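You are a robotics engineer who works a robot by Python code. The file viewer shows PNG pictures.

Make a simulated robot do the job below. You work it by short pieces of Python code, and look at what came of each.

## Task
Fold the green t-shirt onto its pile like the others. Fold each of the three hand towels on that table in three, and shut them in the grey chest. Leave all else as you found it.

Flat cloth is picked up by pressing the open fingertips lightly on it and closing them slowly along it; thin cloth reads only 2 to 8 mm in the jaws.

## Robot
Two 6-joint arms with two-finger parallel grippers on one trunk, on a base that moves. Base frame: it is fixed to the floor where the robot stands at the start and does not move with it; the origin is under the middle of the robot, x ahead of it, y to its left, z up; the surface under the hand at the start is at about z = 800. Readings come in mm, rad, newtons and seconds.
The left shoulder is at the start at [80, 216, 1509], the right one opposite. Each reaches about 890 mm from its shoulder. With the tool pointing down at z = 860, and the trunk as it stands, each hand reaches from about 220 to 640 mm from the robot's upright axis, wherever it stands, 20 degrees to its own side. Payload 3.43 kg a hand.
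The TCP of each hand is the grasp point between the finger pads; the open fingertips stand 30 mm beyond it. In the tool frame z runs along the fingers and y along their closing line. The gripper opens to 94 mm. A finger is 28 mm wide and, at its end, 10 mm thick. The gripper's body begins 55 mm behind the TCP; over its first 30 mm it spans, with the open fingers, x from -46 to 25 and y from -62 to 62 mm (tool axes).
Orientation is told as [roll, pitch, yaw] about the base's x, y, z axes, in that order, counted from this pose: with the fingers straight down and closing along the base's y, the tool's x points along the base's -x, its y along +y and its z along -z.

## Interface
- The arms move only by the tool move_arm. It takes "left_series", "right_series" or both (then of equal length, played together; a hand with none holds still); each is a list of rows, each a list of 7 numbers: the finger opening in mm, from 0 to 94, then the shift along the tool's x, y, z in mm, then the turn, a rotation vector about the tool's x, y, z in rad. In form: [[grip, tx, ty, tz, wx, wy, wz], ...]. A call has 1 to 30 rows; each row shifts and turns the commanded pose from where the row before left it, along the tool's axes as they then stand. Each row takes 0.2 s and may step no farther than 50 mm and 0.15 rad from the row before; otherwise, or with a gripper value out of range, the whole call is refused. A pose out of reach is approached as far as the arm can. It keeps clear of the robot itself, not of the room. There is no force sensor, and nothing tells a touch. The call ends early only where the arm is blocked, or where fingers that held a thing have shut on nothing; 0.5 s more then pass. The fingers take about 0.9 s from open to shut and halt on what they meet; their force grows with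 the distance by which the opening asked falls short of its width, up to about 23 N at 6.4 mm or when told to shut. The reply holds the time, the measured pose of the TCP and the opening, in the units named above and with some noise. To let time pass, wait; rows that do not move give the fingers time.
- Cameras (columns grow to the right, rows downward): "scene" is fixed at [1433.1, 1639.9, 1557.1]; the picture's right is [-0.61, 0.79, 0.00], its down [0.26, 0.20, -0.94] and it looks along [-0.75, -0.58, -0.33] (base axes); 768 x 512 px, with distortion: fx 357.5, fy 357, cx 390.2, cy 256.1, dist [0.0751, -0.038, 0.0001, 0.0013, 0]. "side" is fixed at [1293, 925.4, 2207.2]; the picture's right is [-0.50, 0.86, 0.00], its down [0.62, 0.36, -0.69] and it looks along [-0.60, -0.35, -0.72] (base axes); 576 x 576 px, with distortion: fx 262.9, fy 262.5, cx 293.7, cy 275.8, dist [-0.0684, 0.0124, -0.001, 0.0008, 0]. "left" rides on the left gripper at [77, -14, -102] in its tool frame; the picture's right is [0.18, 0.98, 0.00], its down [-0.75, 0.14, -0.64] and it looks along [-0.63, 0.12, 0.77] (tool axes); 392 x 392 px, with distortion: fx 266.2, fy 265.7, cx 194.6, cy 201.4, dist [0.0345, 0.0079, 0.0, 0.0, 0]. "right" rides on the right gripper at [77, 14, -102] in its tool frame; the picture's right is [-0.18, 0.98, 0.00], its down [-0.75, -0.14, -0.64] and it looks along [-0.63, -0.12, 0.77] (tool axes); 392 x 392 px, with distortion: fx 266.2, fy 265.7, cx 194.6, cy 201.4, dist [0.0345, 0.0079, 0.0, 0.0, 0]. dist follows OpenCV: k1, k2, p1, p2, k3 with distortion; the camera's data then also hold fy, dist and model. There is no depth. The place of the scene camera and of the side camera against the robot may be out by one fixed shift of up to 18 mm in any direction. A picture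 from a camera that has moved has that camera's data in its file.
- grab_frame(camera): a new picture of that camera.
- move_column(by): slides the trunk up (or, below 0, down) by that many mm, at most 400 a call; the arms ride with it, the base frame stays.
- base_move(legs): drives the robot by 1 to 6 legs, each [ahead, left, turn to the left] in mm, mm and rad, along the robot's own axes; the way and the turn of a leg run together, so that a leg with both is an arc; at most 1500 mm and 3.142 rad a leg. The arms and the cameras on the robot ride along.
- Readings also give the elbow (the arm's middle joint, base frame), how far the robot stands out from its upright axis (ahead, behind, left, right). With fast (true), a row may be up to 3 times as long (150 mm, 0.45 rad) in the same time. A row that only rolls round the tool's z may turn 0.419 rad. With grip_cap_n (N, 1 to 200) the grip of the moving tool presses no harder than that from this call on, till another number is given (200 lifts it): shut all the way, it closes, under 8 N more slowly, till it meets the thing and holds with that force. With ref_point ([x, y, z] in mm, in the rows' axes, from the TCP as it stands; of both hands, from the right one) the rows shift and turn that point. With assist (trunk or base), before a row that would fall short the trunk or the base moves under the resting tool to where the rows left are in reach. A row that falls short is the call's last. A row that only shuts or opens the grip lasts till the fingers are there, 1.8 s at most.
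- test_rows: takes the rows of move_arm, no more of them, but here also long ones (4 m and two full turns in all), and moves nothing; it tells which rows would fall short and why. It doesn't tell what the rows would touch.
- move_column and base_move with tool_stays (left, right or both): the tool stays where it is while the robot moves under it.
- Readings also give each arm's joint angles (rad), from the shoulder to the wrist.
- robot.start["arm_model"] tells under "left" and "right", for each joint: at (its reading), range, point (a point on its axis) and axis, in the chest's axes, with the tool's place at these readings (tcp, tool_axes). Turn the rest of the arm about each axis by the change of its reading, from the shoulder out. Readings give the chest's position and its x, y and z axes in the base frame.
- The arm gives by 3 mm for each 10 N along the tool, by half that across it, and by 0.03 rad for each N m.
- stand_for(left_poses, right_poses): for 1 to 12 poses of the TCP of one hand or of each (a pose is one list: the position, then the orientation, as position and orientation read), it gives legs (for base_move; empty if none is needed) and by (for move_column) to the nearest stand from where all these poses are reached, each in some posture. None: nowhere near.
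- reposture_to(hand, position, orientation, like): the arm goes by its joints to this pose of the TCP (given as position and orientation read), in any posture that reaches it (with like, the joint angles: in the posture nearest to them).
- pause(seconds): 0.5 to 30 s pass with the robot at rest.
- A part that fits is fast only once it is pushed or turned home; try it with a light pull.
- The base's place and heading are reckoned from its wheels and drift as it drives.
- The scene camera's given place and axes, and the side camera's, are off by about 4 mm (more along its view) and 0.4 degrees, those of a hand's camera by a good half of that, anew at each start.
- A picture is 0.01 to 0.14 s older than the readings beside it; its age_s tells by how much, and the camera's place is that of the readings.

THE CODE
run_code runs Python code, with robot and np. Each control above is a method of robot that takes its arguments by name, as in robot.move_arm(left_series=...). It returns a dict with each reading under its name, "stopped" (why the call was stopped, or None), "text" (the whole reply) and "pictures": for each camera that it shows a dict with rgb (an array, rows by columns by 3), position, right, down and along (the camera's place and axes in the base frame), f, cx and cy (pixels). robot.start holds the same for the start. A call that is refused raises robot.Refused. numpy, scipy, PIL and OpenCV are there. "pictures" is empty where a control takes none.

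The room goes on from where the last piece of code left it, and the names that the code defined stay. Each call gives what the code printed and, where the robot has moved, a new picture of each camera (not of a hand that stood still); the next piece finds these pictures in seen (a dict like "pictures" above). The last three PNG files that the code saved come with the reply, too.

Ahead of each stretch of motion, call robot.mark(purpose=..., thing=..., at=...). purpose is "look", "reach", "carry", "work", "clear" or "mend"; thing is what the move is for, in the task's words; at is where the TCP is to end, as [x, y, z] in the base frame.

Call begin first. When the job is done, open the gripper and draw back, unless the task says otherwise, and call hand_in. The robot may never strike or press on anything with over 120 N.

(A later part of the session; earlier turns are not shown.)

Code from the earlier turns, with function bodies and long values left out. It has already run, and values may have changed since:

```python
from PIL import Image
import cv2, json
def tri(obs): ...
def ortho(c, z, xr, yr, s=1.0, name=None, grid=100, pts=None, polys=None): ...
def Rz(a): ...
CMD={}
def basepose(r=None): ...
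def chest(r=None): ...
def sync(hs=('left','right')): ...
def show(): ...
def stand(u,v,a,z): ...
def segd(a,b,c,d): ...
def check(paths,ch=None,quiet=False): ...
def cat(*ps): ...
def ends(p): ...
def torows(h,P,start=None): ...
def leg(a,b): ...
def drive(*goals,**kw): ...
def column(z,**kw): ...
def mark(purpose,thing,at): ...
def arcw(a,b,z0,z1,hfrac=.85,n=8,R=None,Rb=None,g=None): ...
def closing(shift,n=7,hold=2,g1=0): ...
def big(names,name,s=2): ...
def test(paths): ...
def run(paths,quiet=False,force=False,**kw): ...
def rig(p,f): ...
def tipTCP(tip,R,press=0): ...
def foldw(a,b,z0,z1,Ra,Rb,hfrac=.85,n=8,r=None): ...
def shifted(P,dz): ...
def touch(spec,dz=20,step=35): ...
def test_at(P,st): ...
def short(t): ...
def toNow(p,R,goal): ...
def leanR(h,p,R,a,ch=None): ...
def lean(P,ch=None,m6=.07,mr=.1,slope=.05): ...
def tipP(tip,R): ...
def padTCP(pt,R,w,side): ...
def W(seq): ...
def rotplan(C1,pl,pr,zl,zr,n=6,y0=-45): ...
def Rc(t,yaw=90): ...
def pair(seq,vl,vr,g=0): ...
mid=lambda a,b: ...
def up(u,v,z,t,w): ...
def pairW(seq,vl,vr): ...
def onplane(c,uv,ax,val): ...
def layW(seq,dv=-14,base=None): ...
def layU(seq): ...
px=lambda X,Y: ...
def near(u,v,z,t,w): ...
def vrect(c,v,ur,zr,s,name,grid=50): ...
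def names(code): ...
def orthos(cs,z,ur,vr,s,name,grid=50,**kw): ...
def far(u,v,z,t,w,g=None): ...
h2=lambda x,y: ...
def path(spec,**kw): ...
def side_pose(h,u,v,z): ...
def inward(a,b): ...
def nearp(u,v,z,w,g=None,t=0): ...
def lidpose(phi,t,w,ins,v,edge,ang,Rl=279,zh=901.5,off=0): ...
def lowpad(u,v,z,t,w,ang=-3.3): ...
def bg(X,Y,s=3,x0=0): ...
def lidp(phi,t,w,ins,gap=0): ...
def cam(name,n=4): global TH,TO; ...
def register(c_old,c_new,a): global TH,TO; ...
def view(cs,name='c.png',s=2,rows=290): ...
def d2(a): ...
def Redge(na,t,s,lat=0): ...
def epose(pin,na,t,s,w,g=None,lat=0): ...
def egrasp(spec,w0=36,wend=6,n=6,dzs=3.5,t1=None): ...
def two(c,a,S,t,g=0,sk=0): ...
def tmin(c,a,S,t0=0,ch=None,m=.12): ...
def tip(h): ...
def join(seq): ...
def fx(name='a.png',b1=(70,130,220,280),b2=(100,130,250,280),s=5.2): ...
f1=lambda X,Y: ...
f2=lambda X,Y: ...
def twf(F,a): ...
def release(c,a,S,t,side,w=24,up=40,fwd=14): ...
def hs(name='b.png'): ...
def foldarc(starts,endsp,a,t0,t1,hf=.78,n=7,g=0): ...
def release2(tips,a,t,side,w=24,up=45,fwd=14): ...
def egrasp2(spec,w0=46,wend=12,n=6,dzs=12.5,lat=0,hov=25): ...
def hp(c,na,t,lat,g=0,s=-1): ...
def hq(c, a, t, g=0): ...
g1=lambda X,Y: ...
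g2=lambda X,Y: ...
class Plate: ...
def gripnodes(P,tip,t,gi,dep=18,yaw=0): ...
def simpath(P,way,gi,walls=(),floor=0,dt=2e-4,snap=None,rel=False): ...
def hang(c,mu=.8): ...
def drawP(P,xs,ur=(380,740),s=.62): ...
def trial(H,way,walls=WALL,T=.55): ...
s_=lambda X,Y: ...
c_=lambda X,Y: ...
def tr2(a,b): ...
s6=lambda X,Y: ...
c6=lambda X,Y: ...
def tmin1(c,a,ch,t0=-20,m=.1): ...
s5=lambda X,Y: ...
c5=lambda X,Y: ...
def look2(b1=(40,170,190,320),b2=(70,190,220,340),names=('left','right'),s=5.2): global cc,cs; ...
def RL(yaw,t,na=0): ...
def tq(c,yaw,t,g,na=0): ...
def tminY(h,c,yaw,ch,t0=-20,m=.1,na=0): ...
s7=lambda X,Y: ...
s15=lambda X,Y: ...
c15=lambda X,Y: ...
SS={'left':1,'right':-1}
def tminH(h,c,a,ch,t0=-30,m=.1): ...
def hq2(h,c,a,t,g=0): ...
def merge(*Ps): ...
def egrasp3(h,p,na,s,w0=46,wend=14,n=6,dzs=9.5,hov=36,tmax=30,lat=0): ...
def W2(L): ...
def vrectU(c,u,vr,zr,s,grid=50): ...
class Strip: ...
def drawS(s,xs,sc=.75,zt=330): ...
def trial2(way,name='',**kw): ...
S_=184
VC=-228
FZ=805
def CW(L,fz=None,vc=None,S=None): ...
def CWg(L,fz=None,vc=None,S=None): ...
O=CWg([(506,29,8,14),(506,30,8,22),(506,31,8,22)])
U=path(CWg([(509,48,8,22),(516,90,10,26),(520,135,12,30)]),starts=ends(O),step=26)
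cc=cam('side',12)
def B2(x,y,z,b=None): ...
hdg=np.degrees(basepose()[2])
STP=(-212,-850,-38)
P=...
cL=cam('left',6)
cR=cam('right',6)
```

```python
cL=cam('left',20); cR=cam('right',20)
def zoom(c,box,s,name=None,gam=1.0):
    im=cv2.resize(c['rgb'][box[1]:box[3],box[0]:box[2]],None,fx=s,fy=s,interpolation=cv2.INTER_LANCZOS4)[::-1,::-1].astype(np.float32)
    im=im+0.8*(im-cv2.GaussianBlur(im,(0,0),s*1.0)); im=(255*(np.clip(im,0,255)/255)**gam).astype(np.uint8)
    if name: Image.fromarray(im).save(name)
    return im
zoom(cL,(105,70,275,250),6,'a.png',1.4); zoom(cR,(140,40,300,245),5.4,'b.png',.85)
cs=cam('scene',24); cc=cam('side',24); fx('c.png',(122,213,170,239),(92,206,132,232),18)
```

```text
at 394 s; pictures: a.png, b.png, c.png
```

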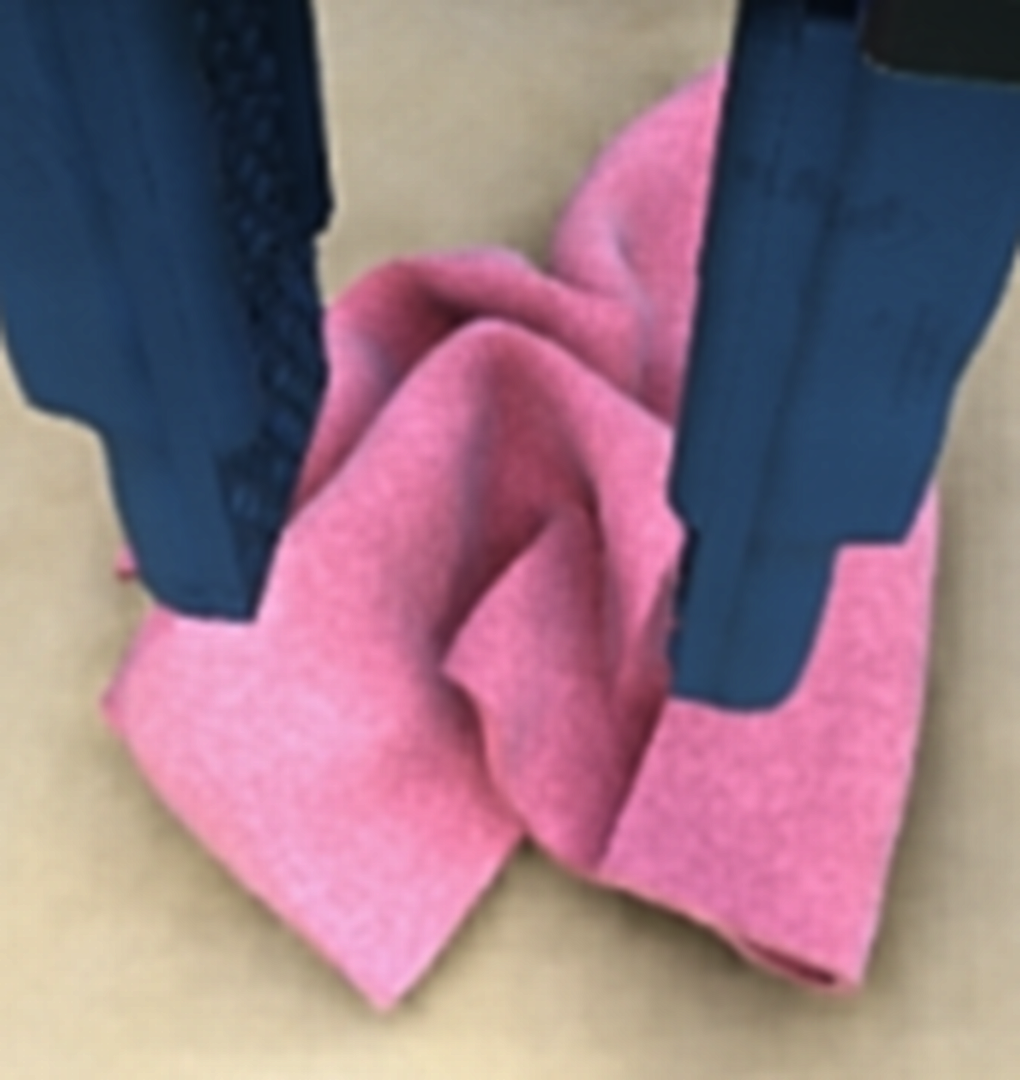

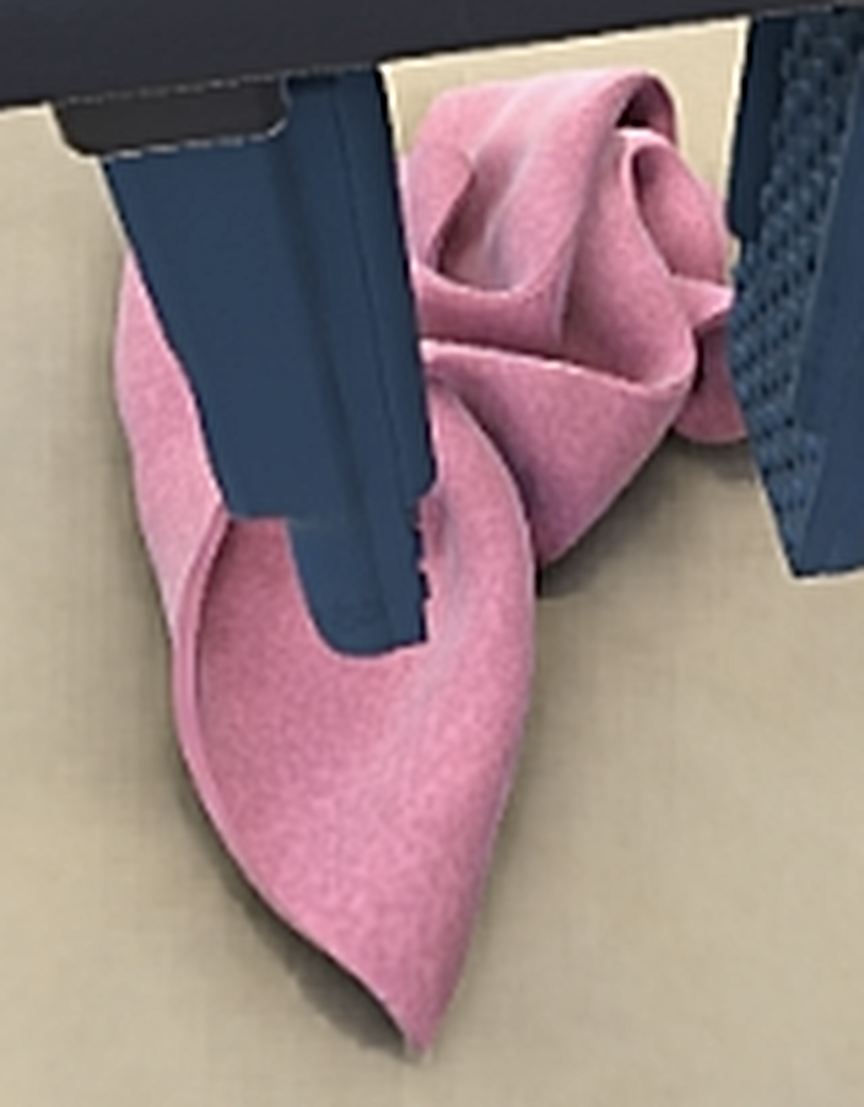

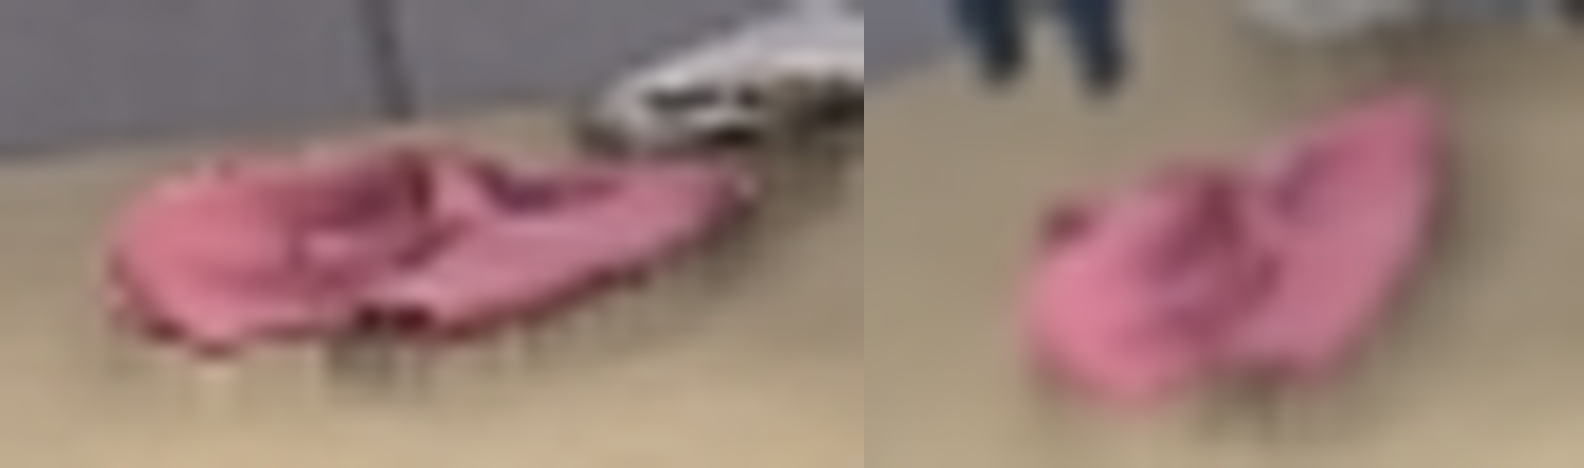

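```python
print(tminH('left',(381,-1217,808),-55,chest(),m=.05),tminH('right',(245,-1390,804),-8,chest(),m=.05))
cL0,cR0=cL,cR
mark('reach','pink hand towel',(310,-1300,835))
P=path({'left':[hq2('left',(381,-1212,878),-55,2,36)],'right':[hq2('right',(240,-1392,866),-8,5,36)]},step=32)
check(P); run(P)
cL=cam('left',10); cR=cam('right',10); view([cL,cR],'b.png',2.6,rows=250)
ortho(cL,812,(300,470),(-1310,-1140),4.2,'a.png',25); A_=np.array(Image.open('a.png')); ortho(cR,812,(180,350),(-1450,-1280),4.2,'a.png',25); Image.fromarray(np.hstack([A_,np.array(Image.open('a.png'))])).save('a.png')
```

```text
2 0
left 6 rows {'q6': (0.03, 0)} elbow z 1078
right 6 rows {'q6': (0.06, 0)} elbow z 1075
arm gap 233 at 5
t 395.6 stopped None base [-210.59 -855.99] -38.2 chest z 1319.7
  left [  379.03 -1214.5    907.8 ] rpy [   1.89    0.17 -144.79] w 35.0 err [-1.37 -3.36 -0.18] q [-0.22, 0.83, 0.0, 0.89, 0.0, -1.69, -1.64]
  right [  236.45 -1395.     894.2 ] rpy [-5.21 -0.4  81.99] w 35.0 err [-0.96 -3.36 -1.69] q [-0.09, 0.74, 0.0, 1.02, 0.04, -1.68, -2.0]
at 396 s; pictures: scene, right, left, side, a.png
```

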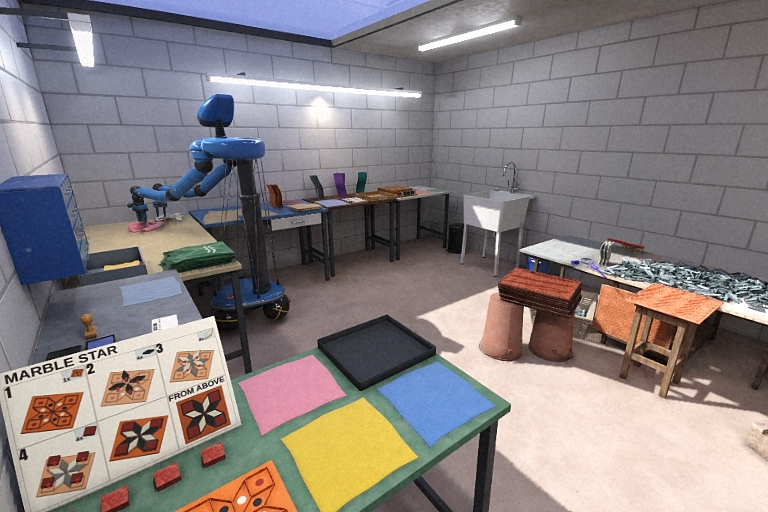

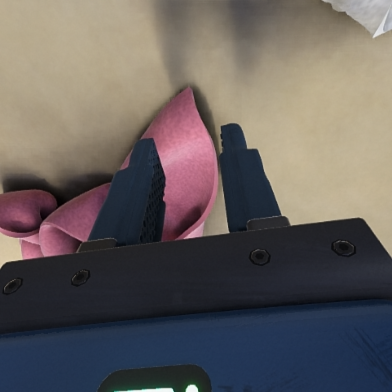

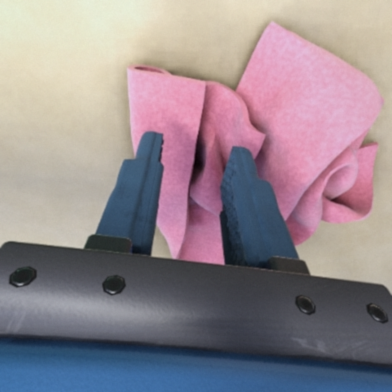

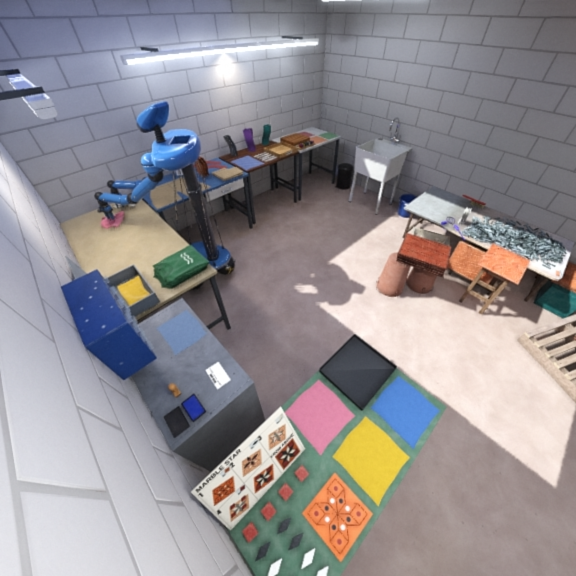

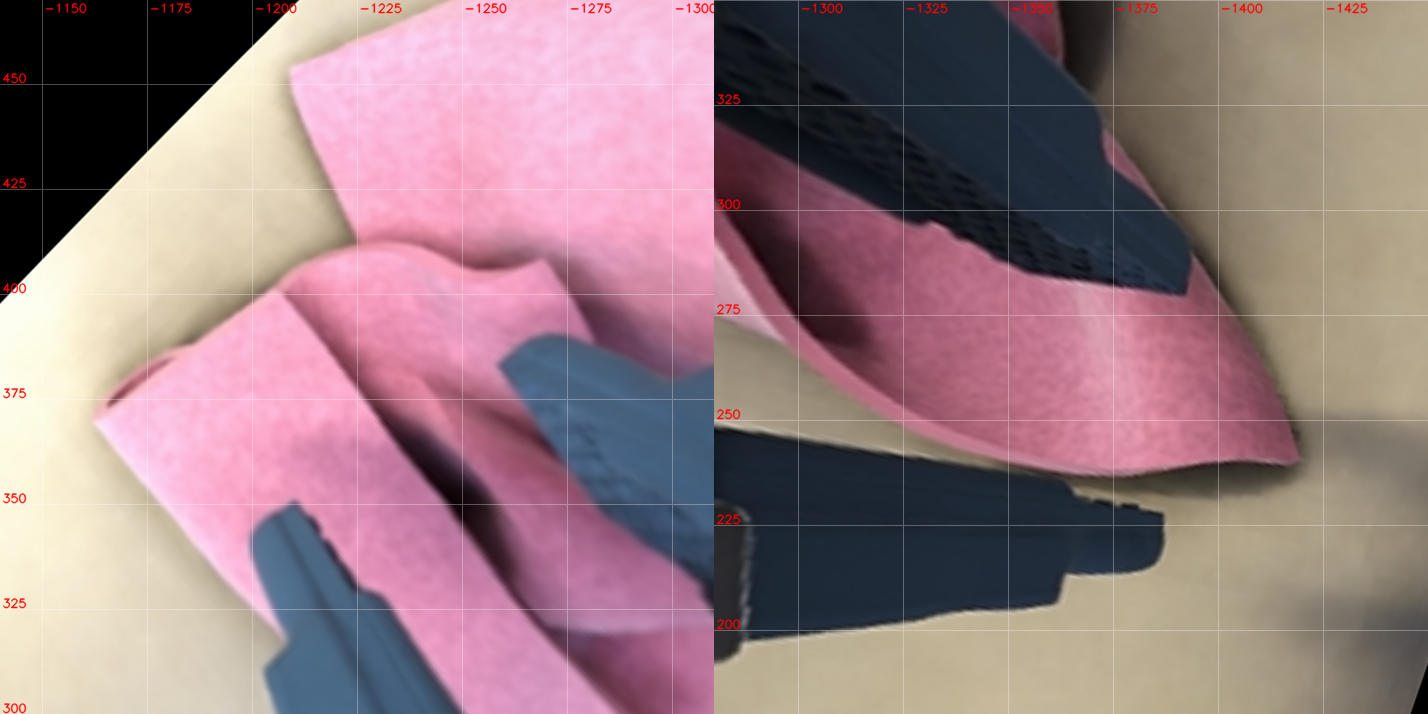

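```python
def uz(box,s,X,Y): return (box[2]-(X+.5)/s-.5,box[3]-(Y+.5)/s-.5)
b0=(105,70,275,250)
for n_,z_,r_ in (('B',(600,875),(205,81)),('fold end',(860,990),(128,68.5)),('ridge',(443,668),(266,134)),('C',(385,1010),(273,20))):
    print(n_,tri([(cL0,uz(b0,6,*z_)),(cL,r_)]))
print('A',tri([(cR0,uz((140,40,300,245),5.4,420,1055)),(cR,(190,84))]))
zoom(cL,(110,50,290,270),4.6,'a.png',1.4); zoom(cR,(100,70,260,250),5,'b.png',.85)
```

```text
B (array([  402.15, -1203.76,   819.11]), [0.36317369303854136, 0.3631736930384874])
fold end (array([  369.11, -1163.03,   808.35]), [0.4959747314955491, 0.4959747314958527])
ridge (array([  406.76, -1281.44,   790.68]), [0.4377889357522596, 0.43778893575237626])
C (array([  454.35, -1211.99,   800.79]), [1.6091729143831734, 1.6091729143830655])
A (array([  241.48, -1416.57,   796.64]), [0.8092618969459899, 0.8092618969459133])
at 396 s; pictures: a.png, b.png
```

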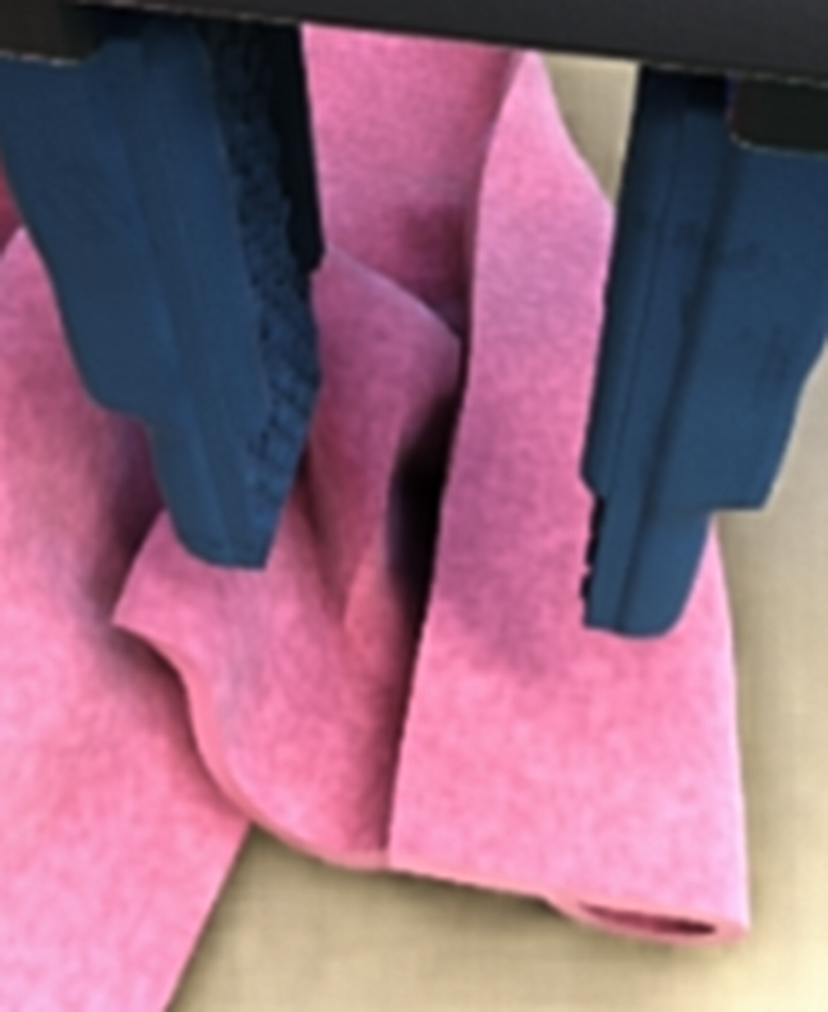

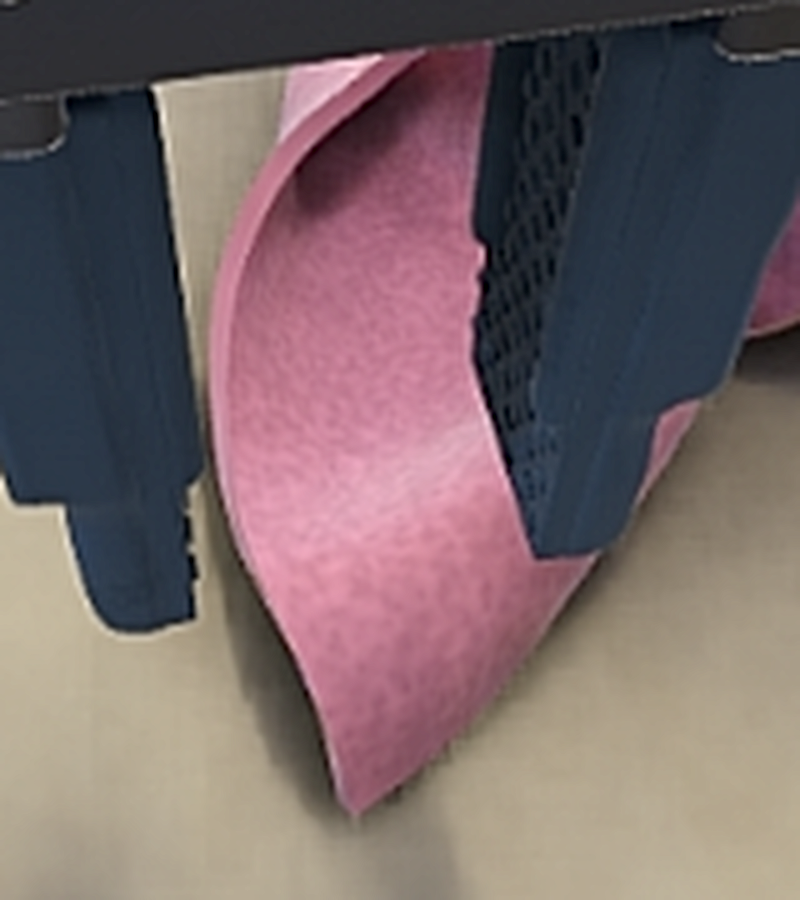

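```python
sync()
def egrasp4(h,p,na,s,w0,t0,t1,wend=6,n=6,hov=22,lat=0):
    Pa=path({h:[epose(np.array(p)+[0,0,hov],na,t0,s,w0,lat=lat)]},step=30,rstep=.145)
    Pb=path({h:[epose(p,na,t0,s,w0,lat=lat)]},step=9,starts=ends(Pa)); L=[]
    for i in range(1,n+3):
        g=w0*(1-min(i/n,1)); f=np.clip((i-.5)/n,0,1); wm=max(w0*(1-f),wend); L.append(epose(p,na,t0+(t1-t0)*min(1,f*1.15),s,wm,g,lat=lat))
    return Pa,Pb,{h:L}
A=egrasp4('left',(374,-1205,807.5),128,-1,27,-1.5,-1.5,hov=26); B=egrasp3('right',(262,-1393,803.3),-3,-1,w0=36,wend=6,dzs=3.8,hov=24)
P=cat(merge(A[0],B[0]),merge(A[1],B[1])); check(P); run(P)
cL=cam('left',6); cR=cam('right',6); view([cL,cR],'b.png',2,rows=250)
```

```text
left 6 rows {'reach': (0.09, 5)} elbow z 1105
right 6 rows {'reach': (0.25, 5)} elbow z 1078
arm gap 228 at 5
t 397.8 stopped None base [-210.59 -855.99] -38.1 chest z 1319.7
  left [  382.57 -1214.42   838.8 ] rpy [   1.49   -0.   -142.5 ] w 27.1 err [0.74 0.59 0.96] q [-0.22, 0.9, 0.0, 0.54, 0.0, -1.41, -1.6]
  right [  241.23 -1391.89   832.5 ] rpy [-4.53  0.   86.91] w 35.0 err [-0.38  0.04  0.79] q [-0.1, 0.77, 0.0, 0.76, 0.04, -1.46, -2.08]
at 398 s; pictures: scene, right, left, side, b.png
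```

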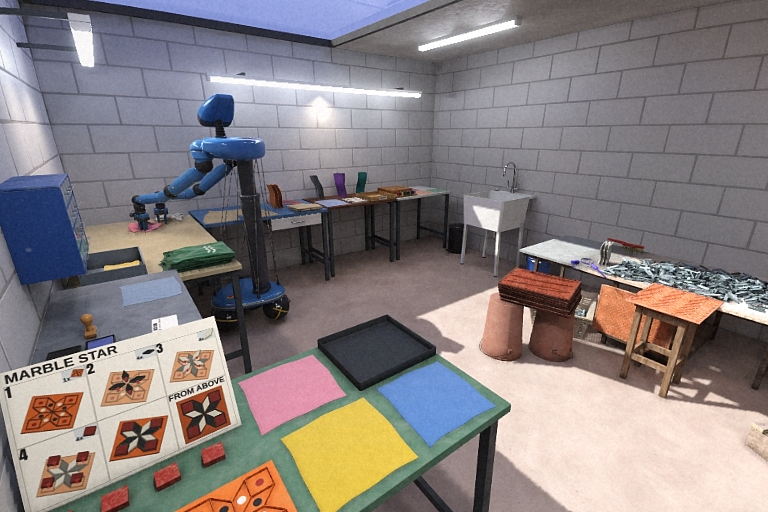

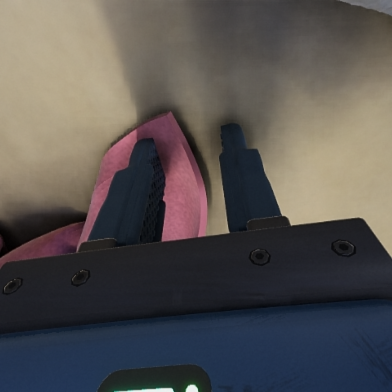

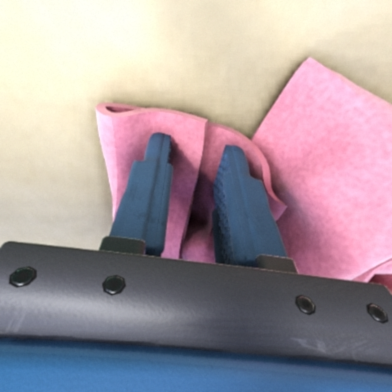

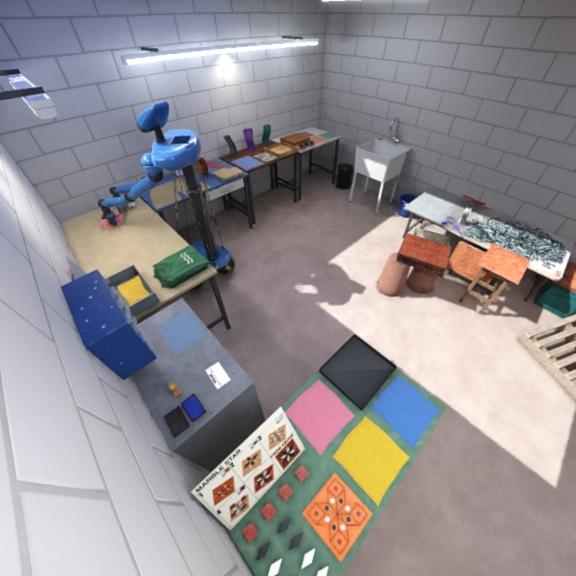

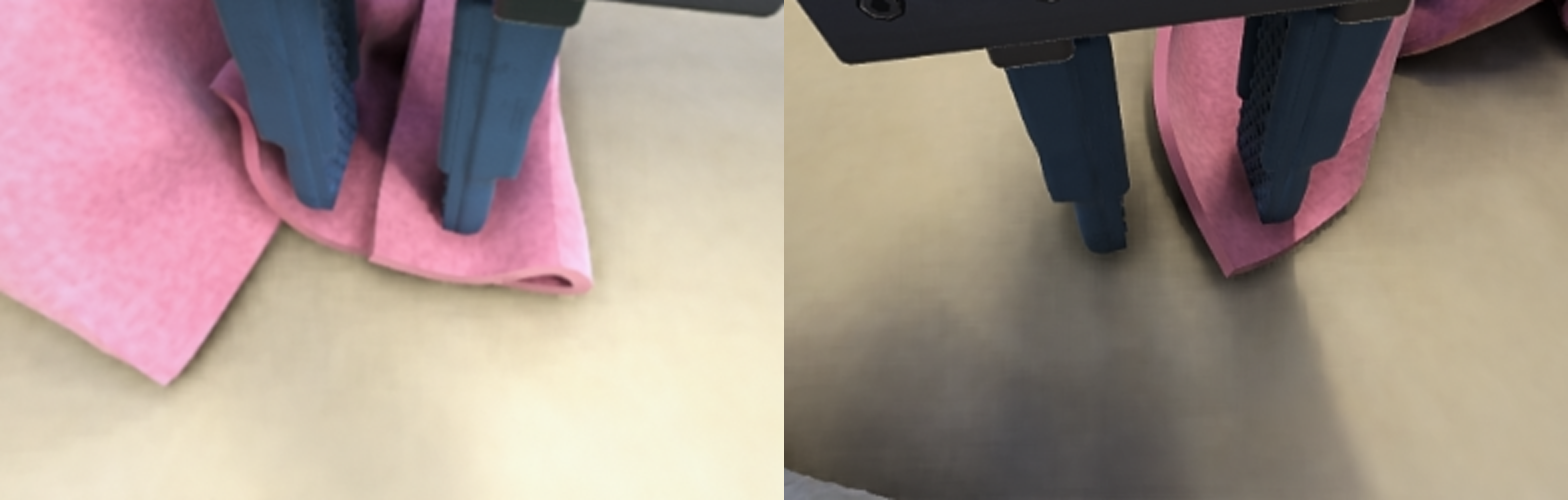

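```python
run(merge(A[2],B[2]))
cL=cam('left',4); cR=cam('right',4); view([cL,cR],'a.png',2,rows=250)
mark('work','pink hand towel',(520,-800,1260))
tl=CMD['left'][0]+30*CMD['left'][1][:,2]; tr_=CMD['right'][0]+30*CMD['right'][1][:,2]; print(tl,tr_)
P=path({'left':[hq2('left',tl+[-4,-2,25],-50,4),hq2('left',tl+[-10,-2,70],-44,6)],'right':[hq2('right',tr_+[-2,0,25],-8,10),hq2('right',tr_+[-8,4,72],-22,8)]},step=20)
check(P); run(P)
cL=cam('left',4); cR=cam('right',4); view([cL,cR],'b.png',2,rows=290)
```

```text
t 399.5 stopped None base [-210.62 -855.9 ] -38.1 chest z 1319.7
  left [  375.78 -1206.3    841.6 ] rpy [   1.72    0.11 -142.38] w 2.6 err [0.42 0.44 4.03] q [-0.22, 0.82, 0.0, 0.69, 0.0, -1.48, -1.6]
  right [  250.63 -1392.05   832.5 ] rpy [-13.41   0.11  86.8 ] w 3.6 err [-1.35  0.43  0.77] q [-0.09, 0.69, 0.0, 0.9, 0.12, -1.38, -2.1]
[  375.85 -1207.36   807.58] [  259.09 -1392.85   802.59]
left 5 rows {'reach': (0.23, 0)} elbow z 1072
right 5 rows {} elbow z 1068
arm gap 217 at 4
t 401.0 stopped None base [-210.59 -855.99] -38.2 chest z 1319.7
  left [  364.39 -1206.79   907.3 ] rpy [   6.02    0.11 -134.19] w 2.6 err [ 0.8   0.4  -0.11] q [-0.24, 0.72, 0.0, 1.1, -0.01, -1.71, -1.44]
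  right [  246.83 -1387.38   904.2 ] rpy [-7.79  0.17 68.18] w 3.6 err [-0.39 -0.1  -0.1 ] q [-0.12, 0.72, 0.0, 1.08, 0.02, -1.66, -1.73]
at 401 s; pictures: scene, right, left, side, a.png, b.png
```

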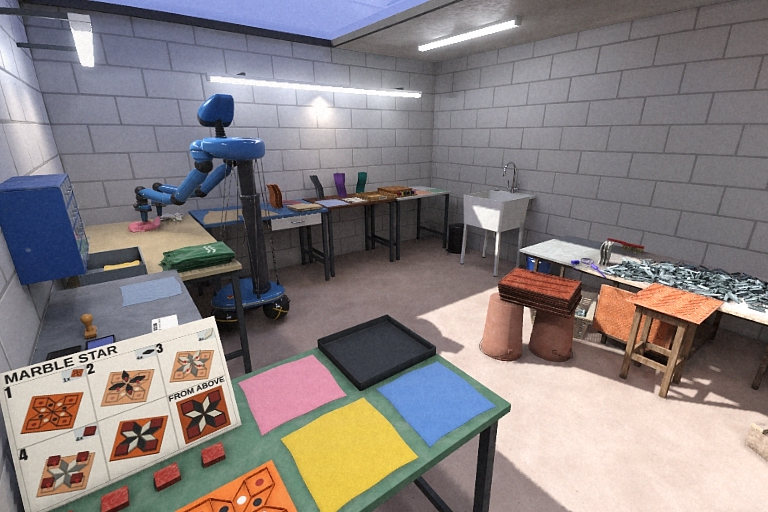

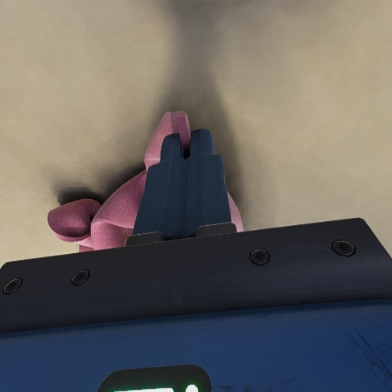

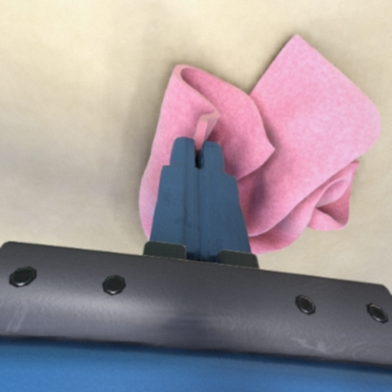

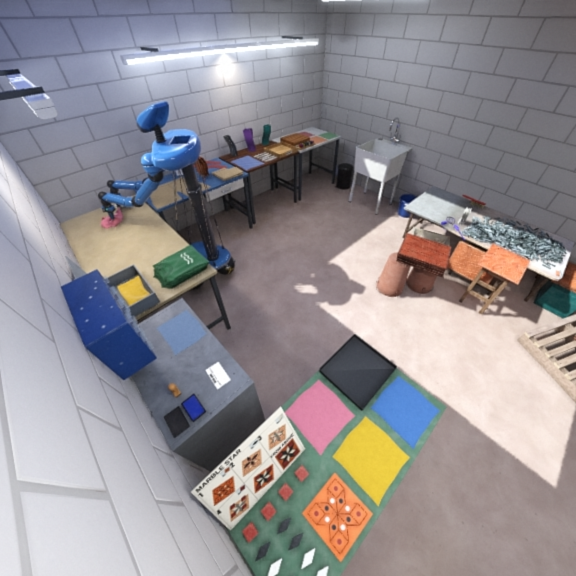

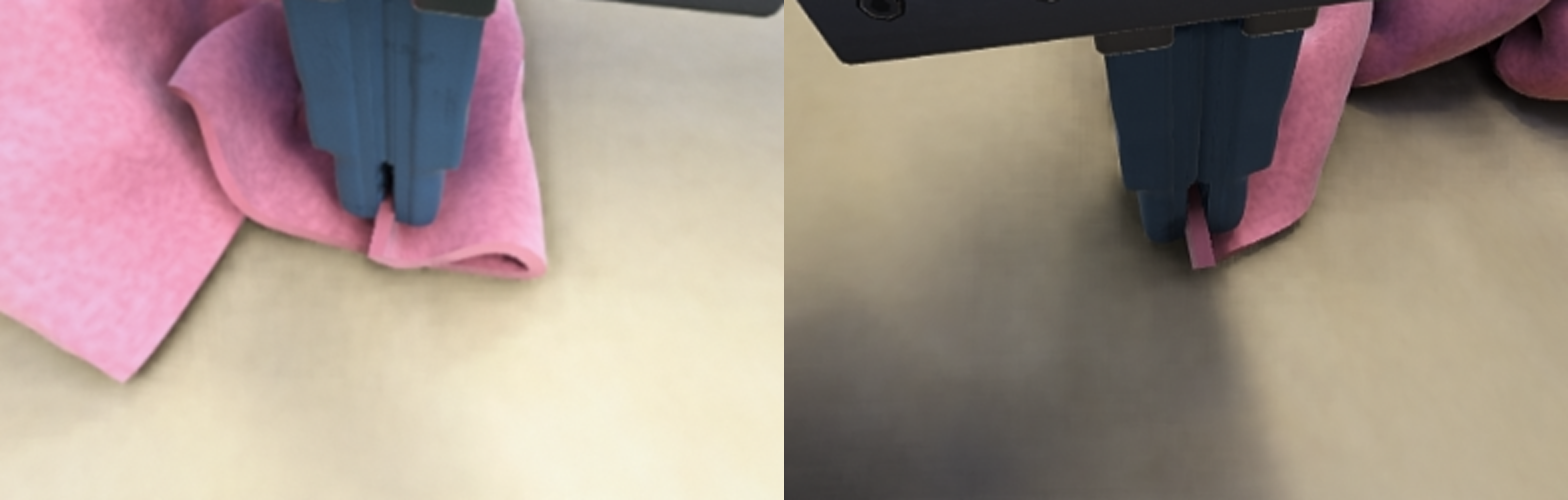

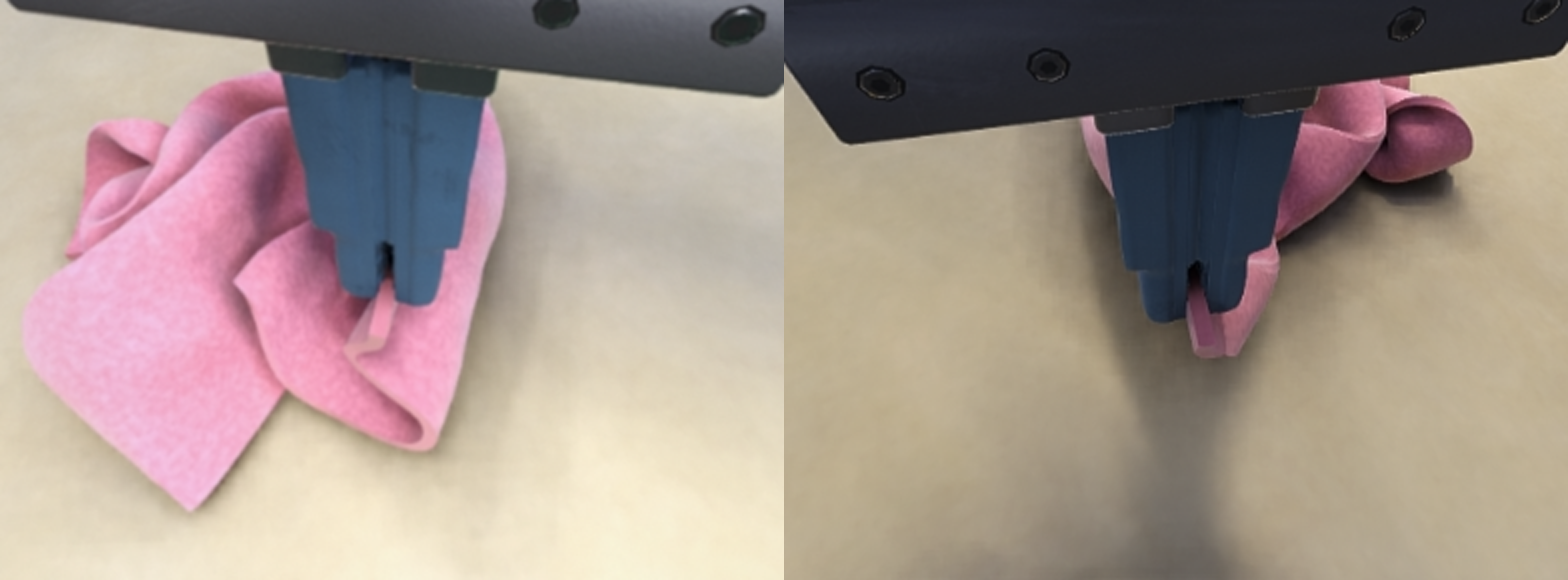

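```python
STL=(-212,-690,0); chL=stand(*STL,1420)
for u,z in ((500,1290),(560,1262),(540,1230),(400,1090),(260,950),(180,870),(130,825),(100,825),(257,803),(300,900),(380,1000),(440,1150),(480,1250),(480,1320)):
    print(u,z,tmin((u,-690,z),0,250,t0=-20,ch=chL,m=.1),end=' | ')
hdg=np.degrees(basepose()[2])
L=[(B2(685,-20,950),hdg+3,226,None),(B2(690,-8,1060),hdg+1,238,None),(B2(700,0,1190),hdg,246,None)]
L=[(c,a,S,max(tmin(c,a,S,m=.14),10)) for c,a,S,_ in L]; print([l[3] for l in L])
P=path(W2(L),step=36,rstep=.13); check(P); run(P,quiet=True)
column(1420); sync()
look2((95,110,225,250),(75,140,205,280),s=5.5)
```

```text
500 1290 42.0 | 560 1262 8.0 | 540 1230 24.0 | 400 1090 26.0 | 260 950 10.0 | 180 870 -4.0 | 130 825 -12.0 | 100 825 -12.0 | 257 803 -20.0 | 300 900 -2.0 | 380 1000 12.0 | 440 1150 32.0 | 480 1250 40.0 | 480 1320 50.0 | [np.float64(10.0), np.float64(30.0), np.float64(48.0)]
left 10 rows {'q6': (0.13, 3)} elbow z 1060
right 10 rows {'q6': (0.14, 4)} elbow z 1060
arm gap 219 at 0
t 405.3 stopped None base [-210.59 -855.99] -38.2 chest z 1419.8
  left [  399.31 -1178.74  1309.1 ] rpy [  47.78    0.   -128.29] w 2.6 err [0. 0. 0.] q [-0.21, 0.76, 0.0, 1.9, -0.16, -1.83, -1.47]
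  right [  246.97 -1371.7   1309.1 ] rpy [-47.9    0.29  51.68] w 3.3 err [0. 0. 0.] q [-0.2, 0.76, 0.0, 1.91, -0.16, -1.84, -1.48]
at 406 s; pictures: scene, right, left, side, a.png, b.png
```

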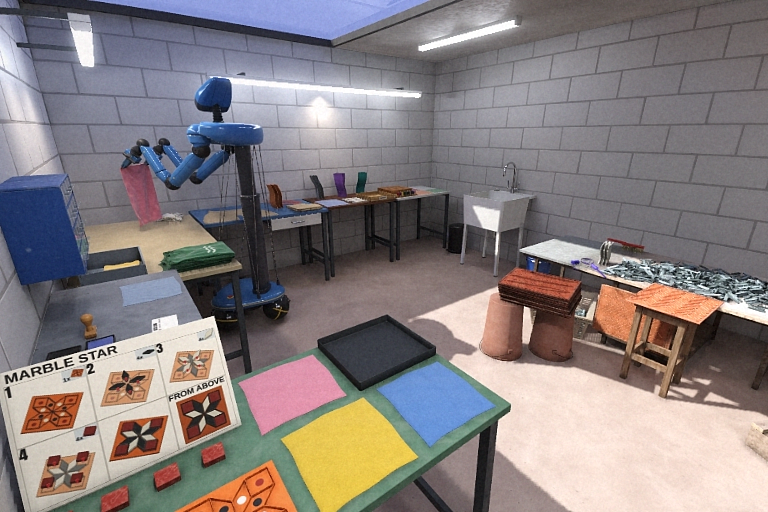

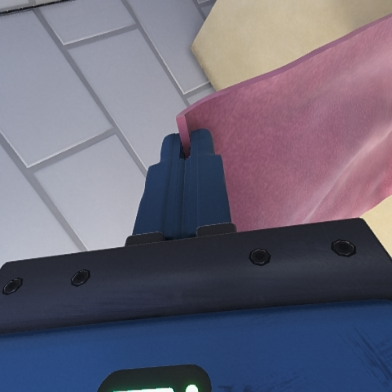

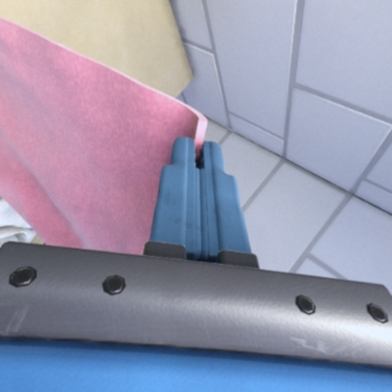

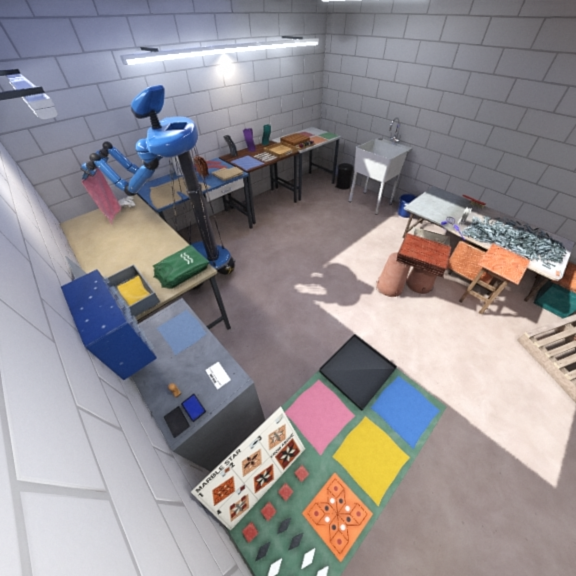

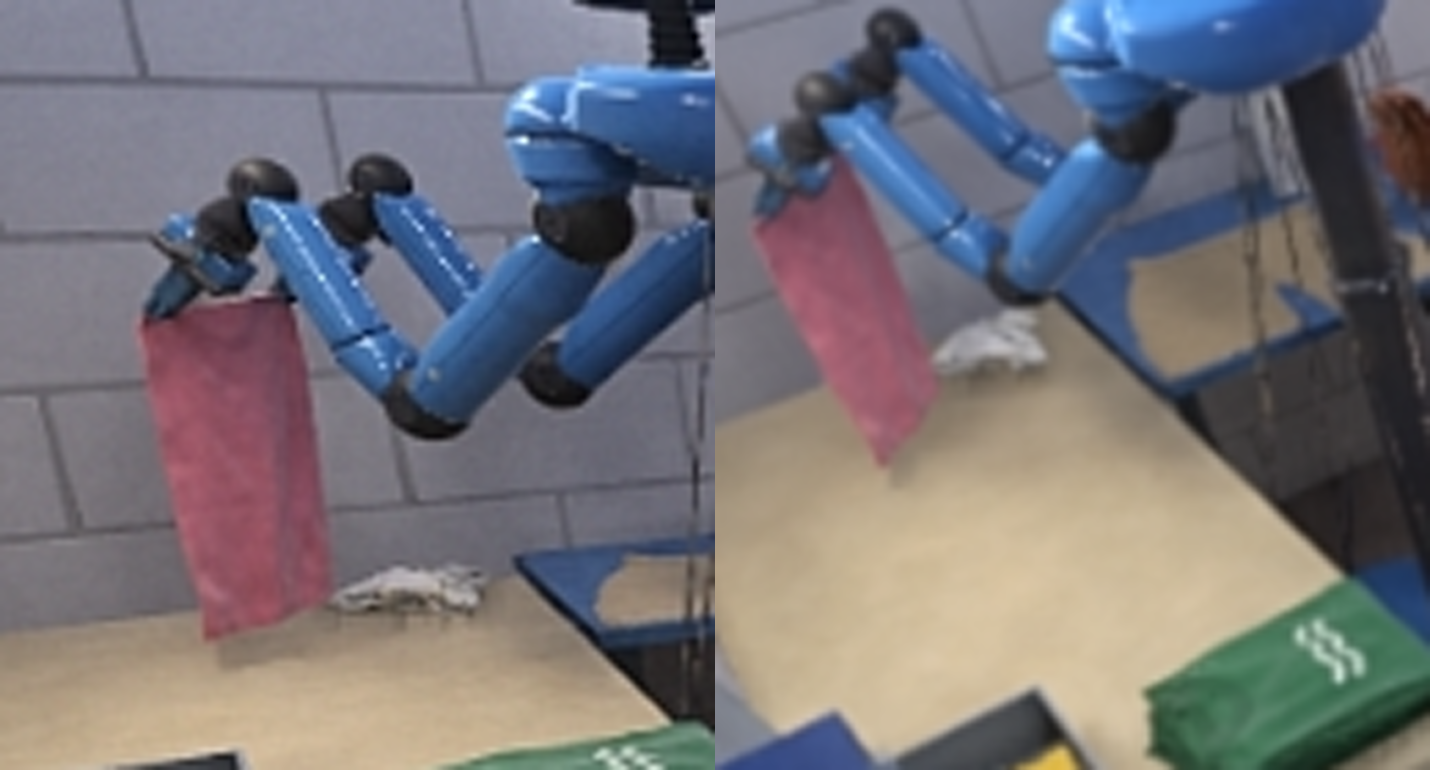

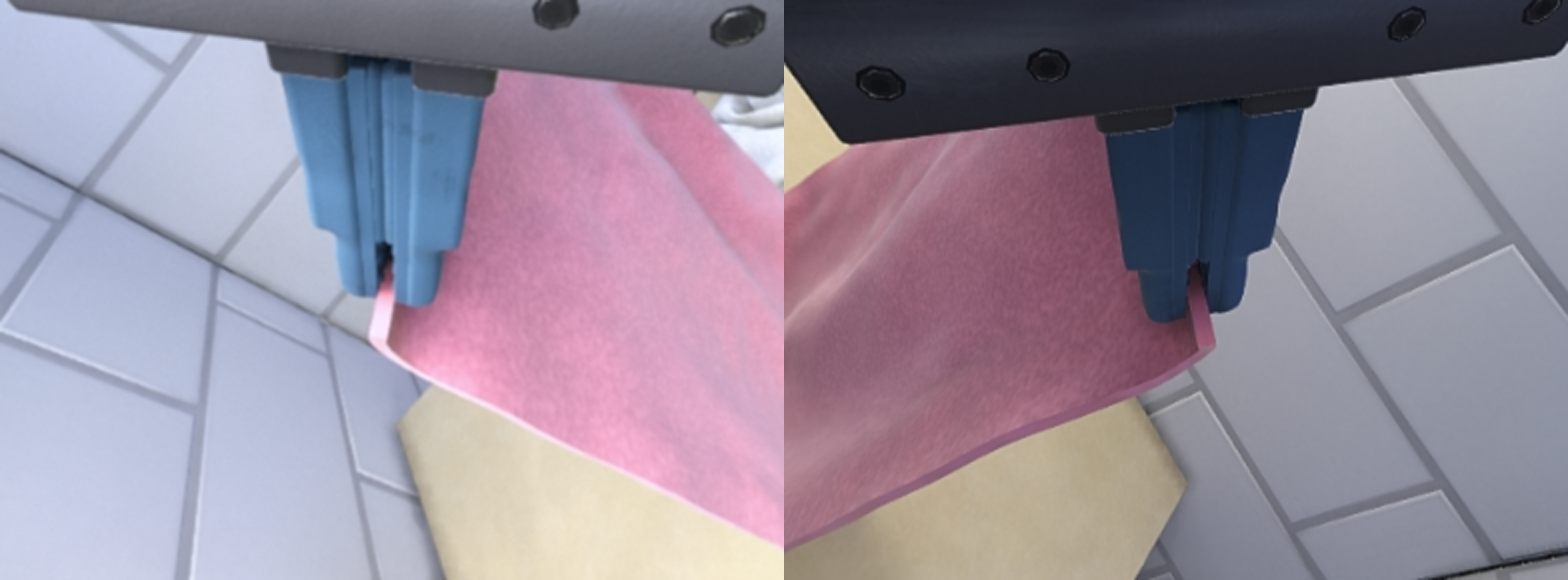

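```python
sS=lambda X,Y:(95+(X+.5)/5.5-.5,110+(Y+.5)/5.5-.5); cS=lambda X,Y:(75+(X-715+.5)/5.5-.5,140+(Y+.5)/5.5-.5)
TLc=tr2(sS(139,322),cS(753,225))[0]; BLc=tr2(sS(204,641),cS(884,470))[0]; BRc=tr2(sS(333,598),cS(937,392))[0]; print(TLc,BLc,BRc,np.linalg.norm(TLc-BLc),np.linalg.norm(BLc-BRc))
drive(STL); sync()
look2((85,120,225,270),(65,150,205,300),s=5.2)
```

```text
[  433.3  -1190.78  1280.91] [  449.39 -1176.21   856.38] [  292.34 -1363.92   857.22] 425.0881617328139 244.74478681951805
t 411.2 stopped None base [-210.86 -687.71] 0.7 chest z 1419.8
  left [ 466.97 -561.24 1309.4 ] rpy [ 47.9    0.23 -89.61] w 2.6 err [0. 0. 0.] q [-0.21, 0.76, 0.0, 1.9, -0.16, -1.83, -1.48]
  right [ 469.2 -807.  1309.1] rpy [-47.9    0.23  90.41] w 3.3 err [0. 0. 0.] q [-0.2, 0.76, 0.0, 1.91, -0.16, -1.84, -1.48]
at 412 s; pictures: scene, right, left, side, a.png, b.png
```

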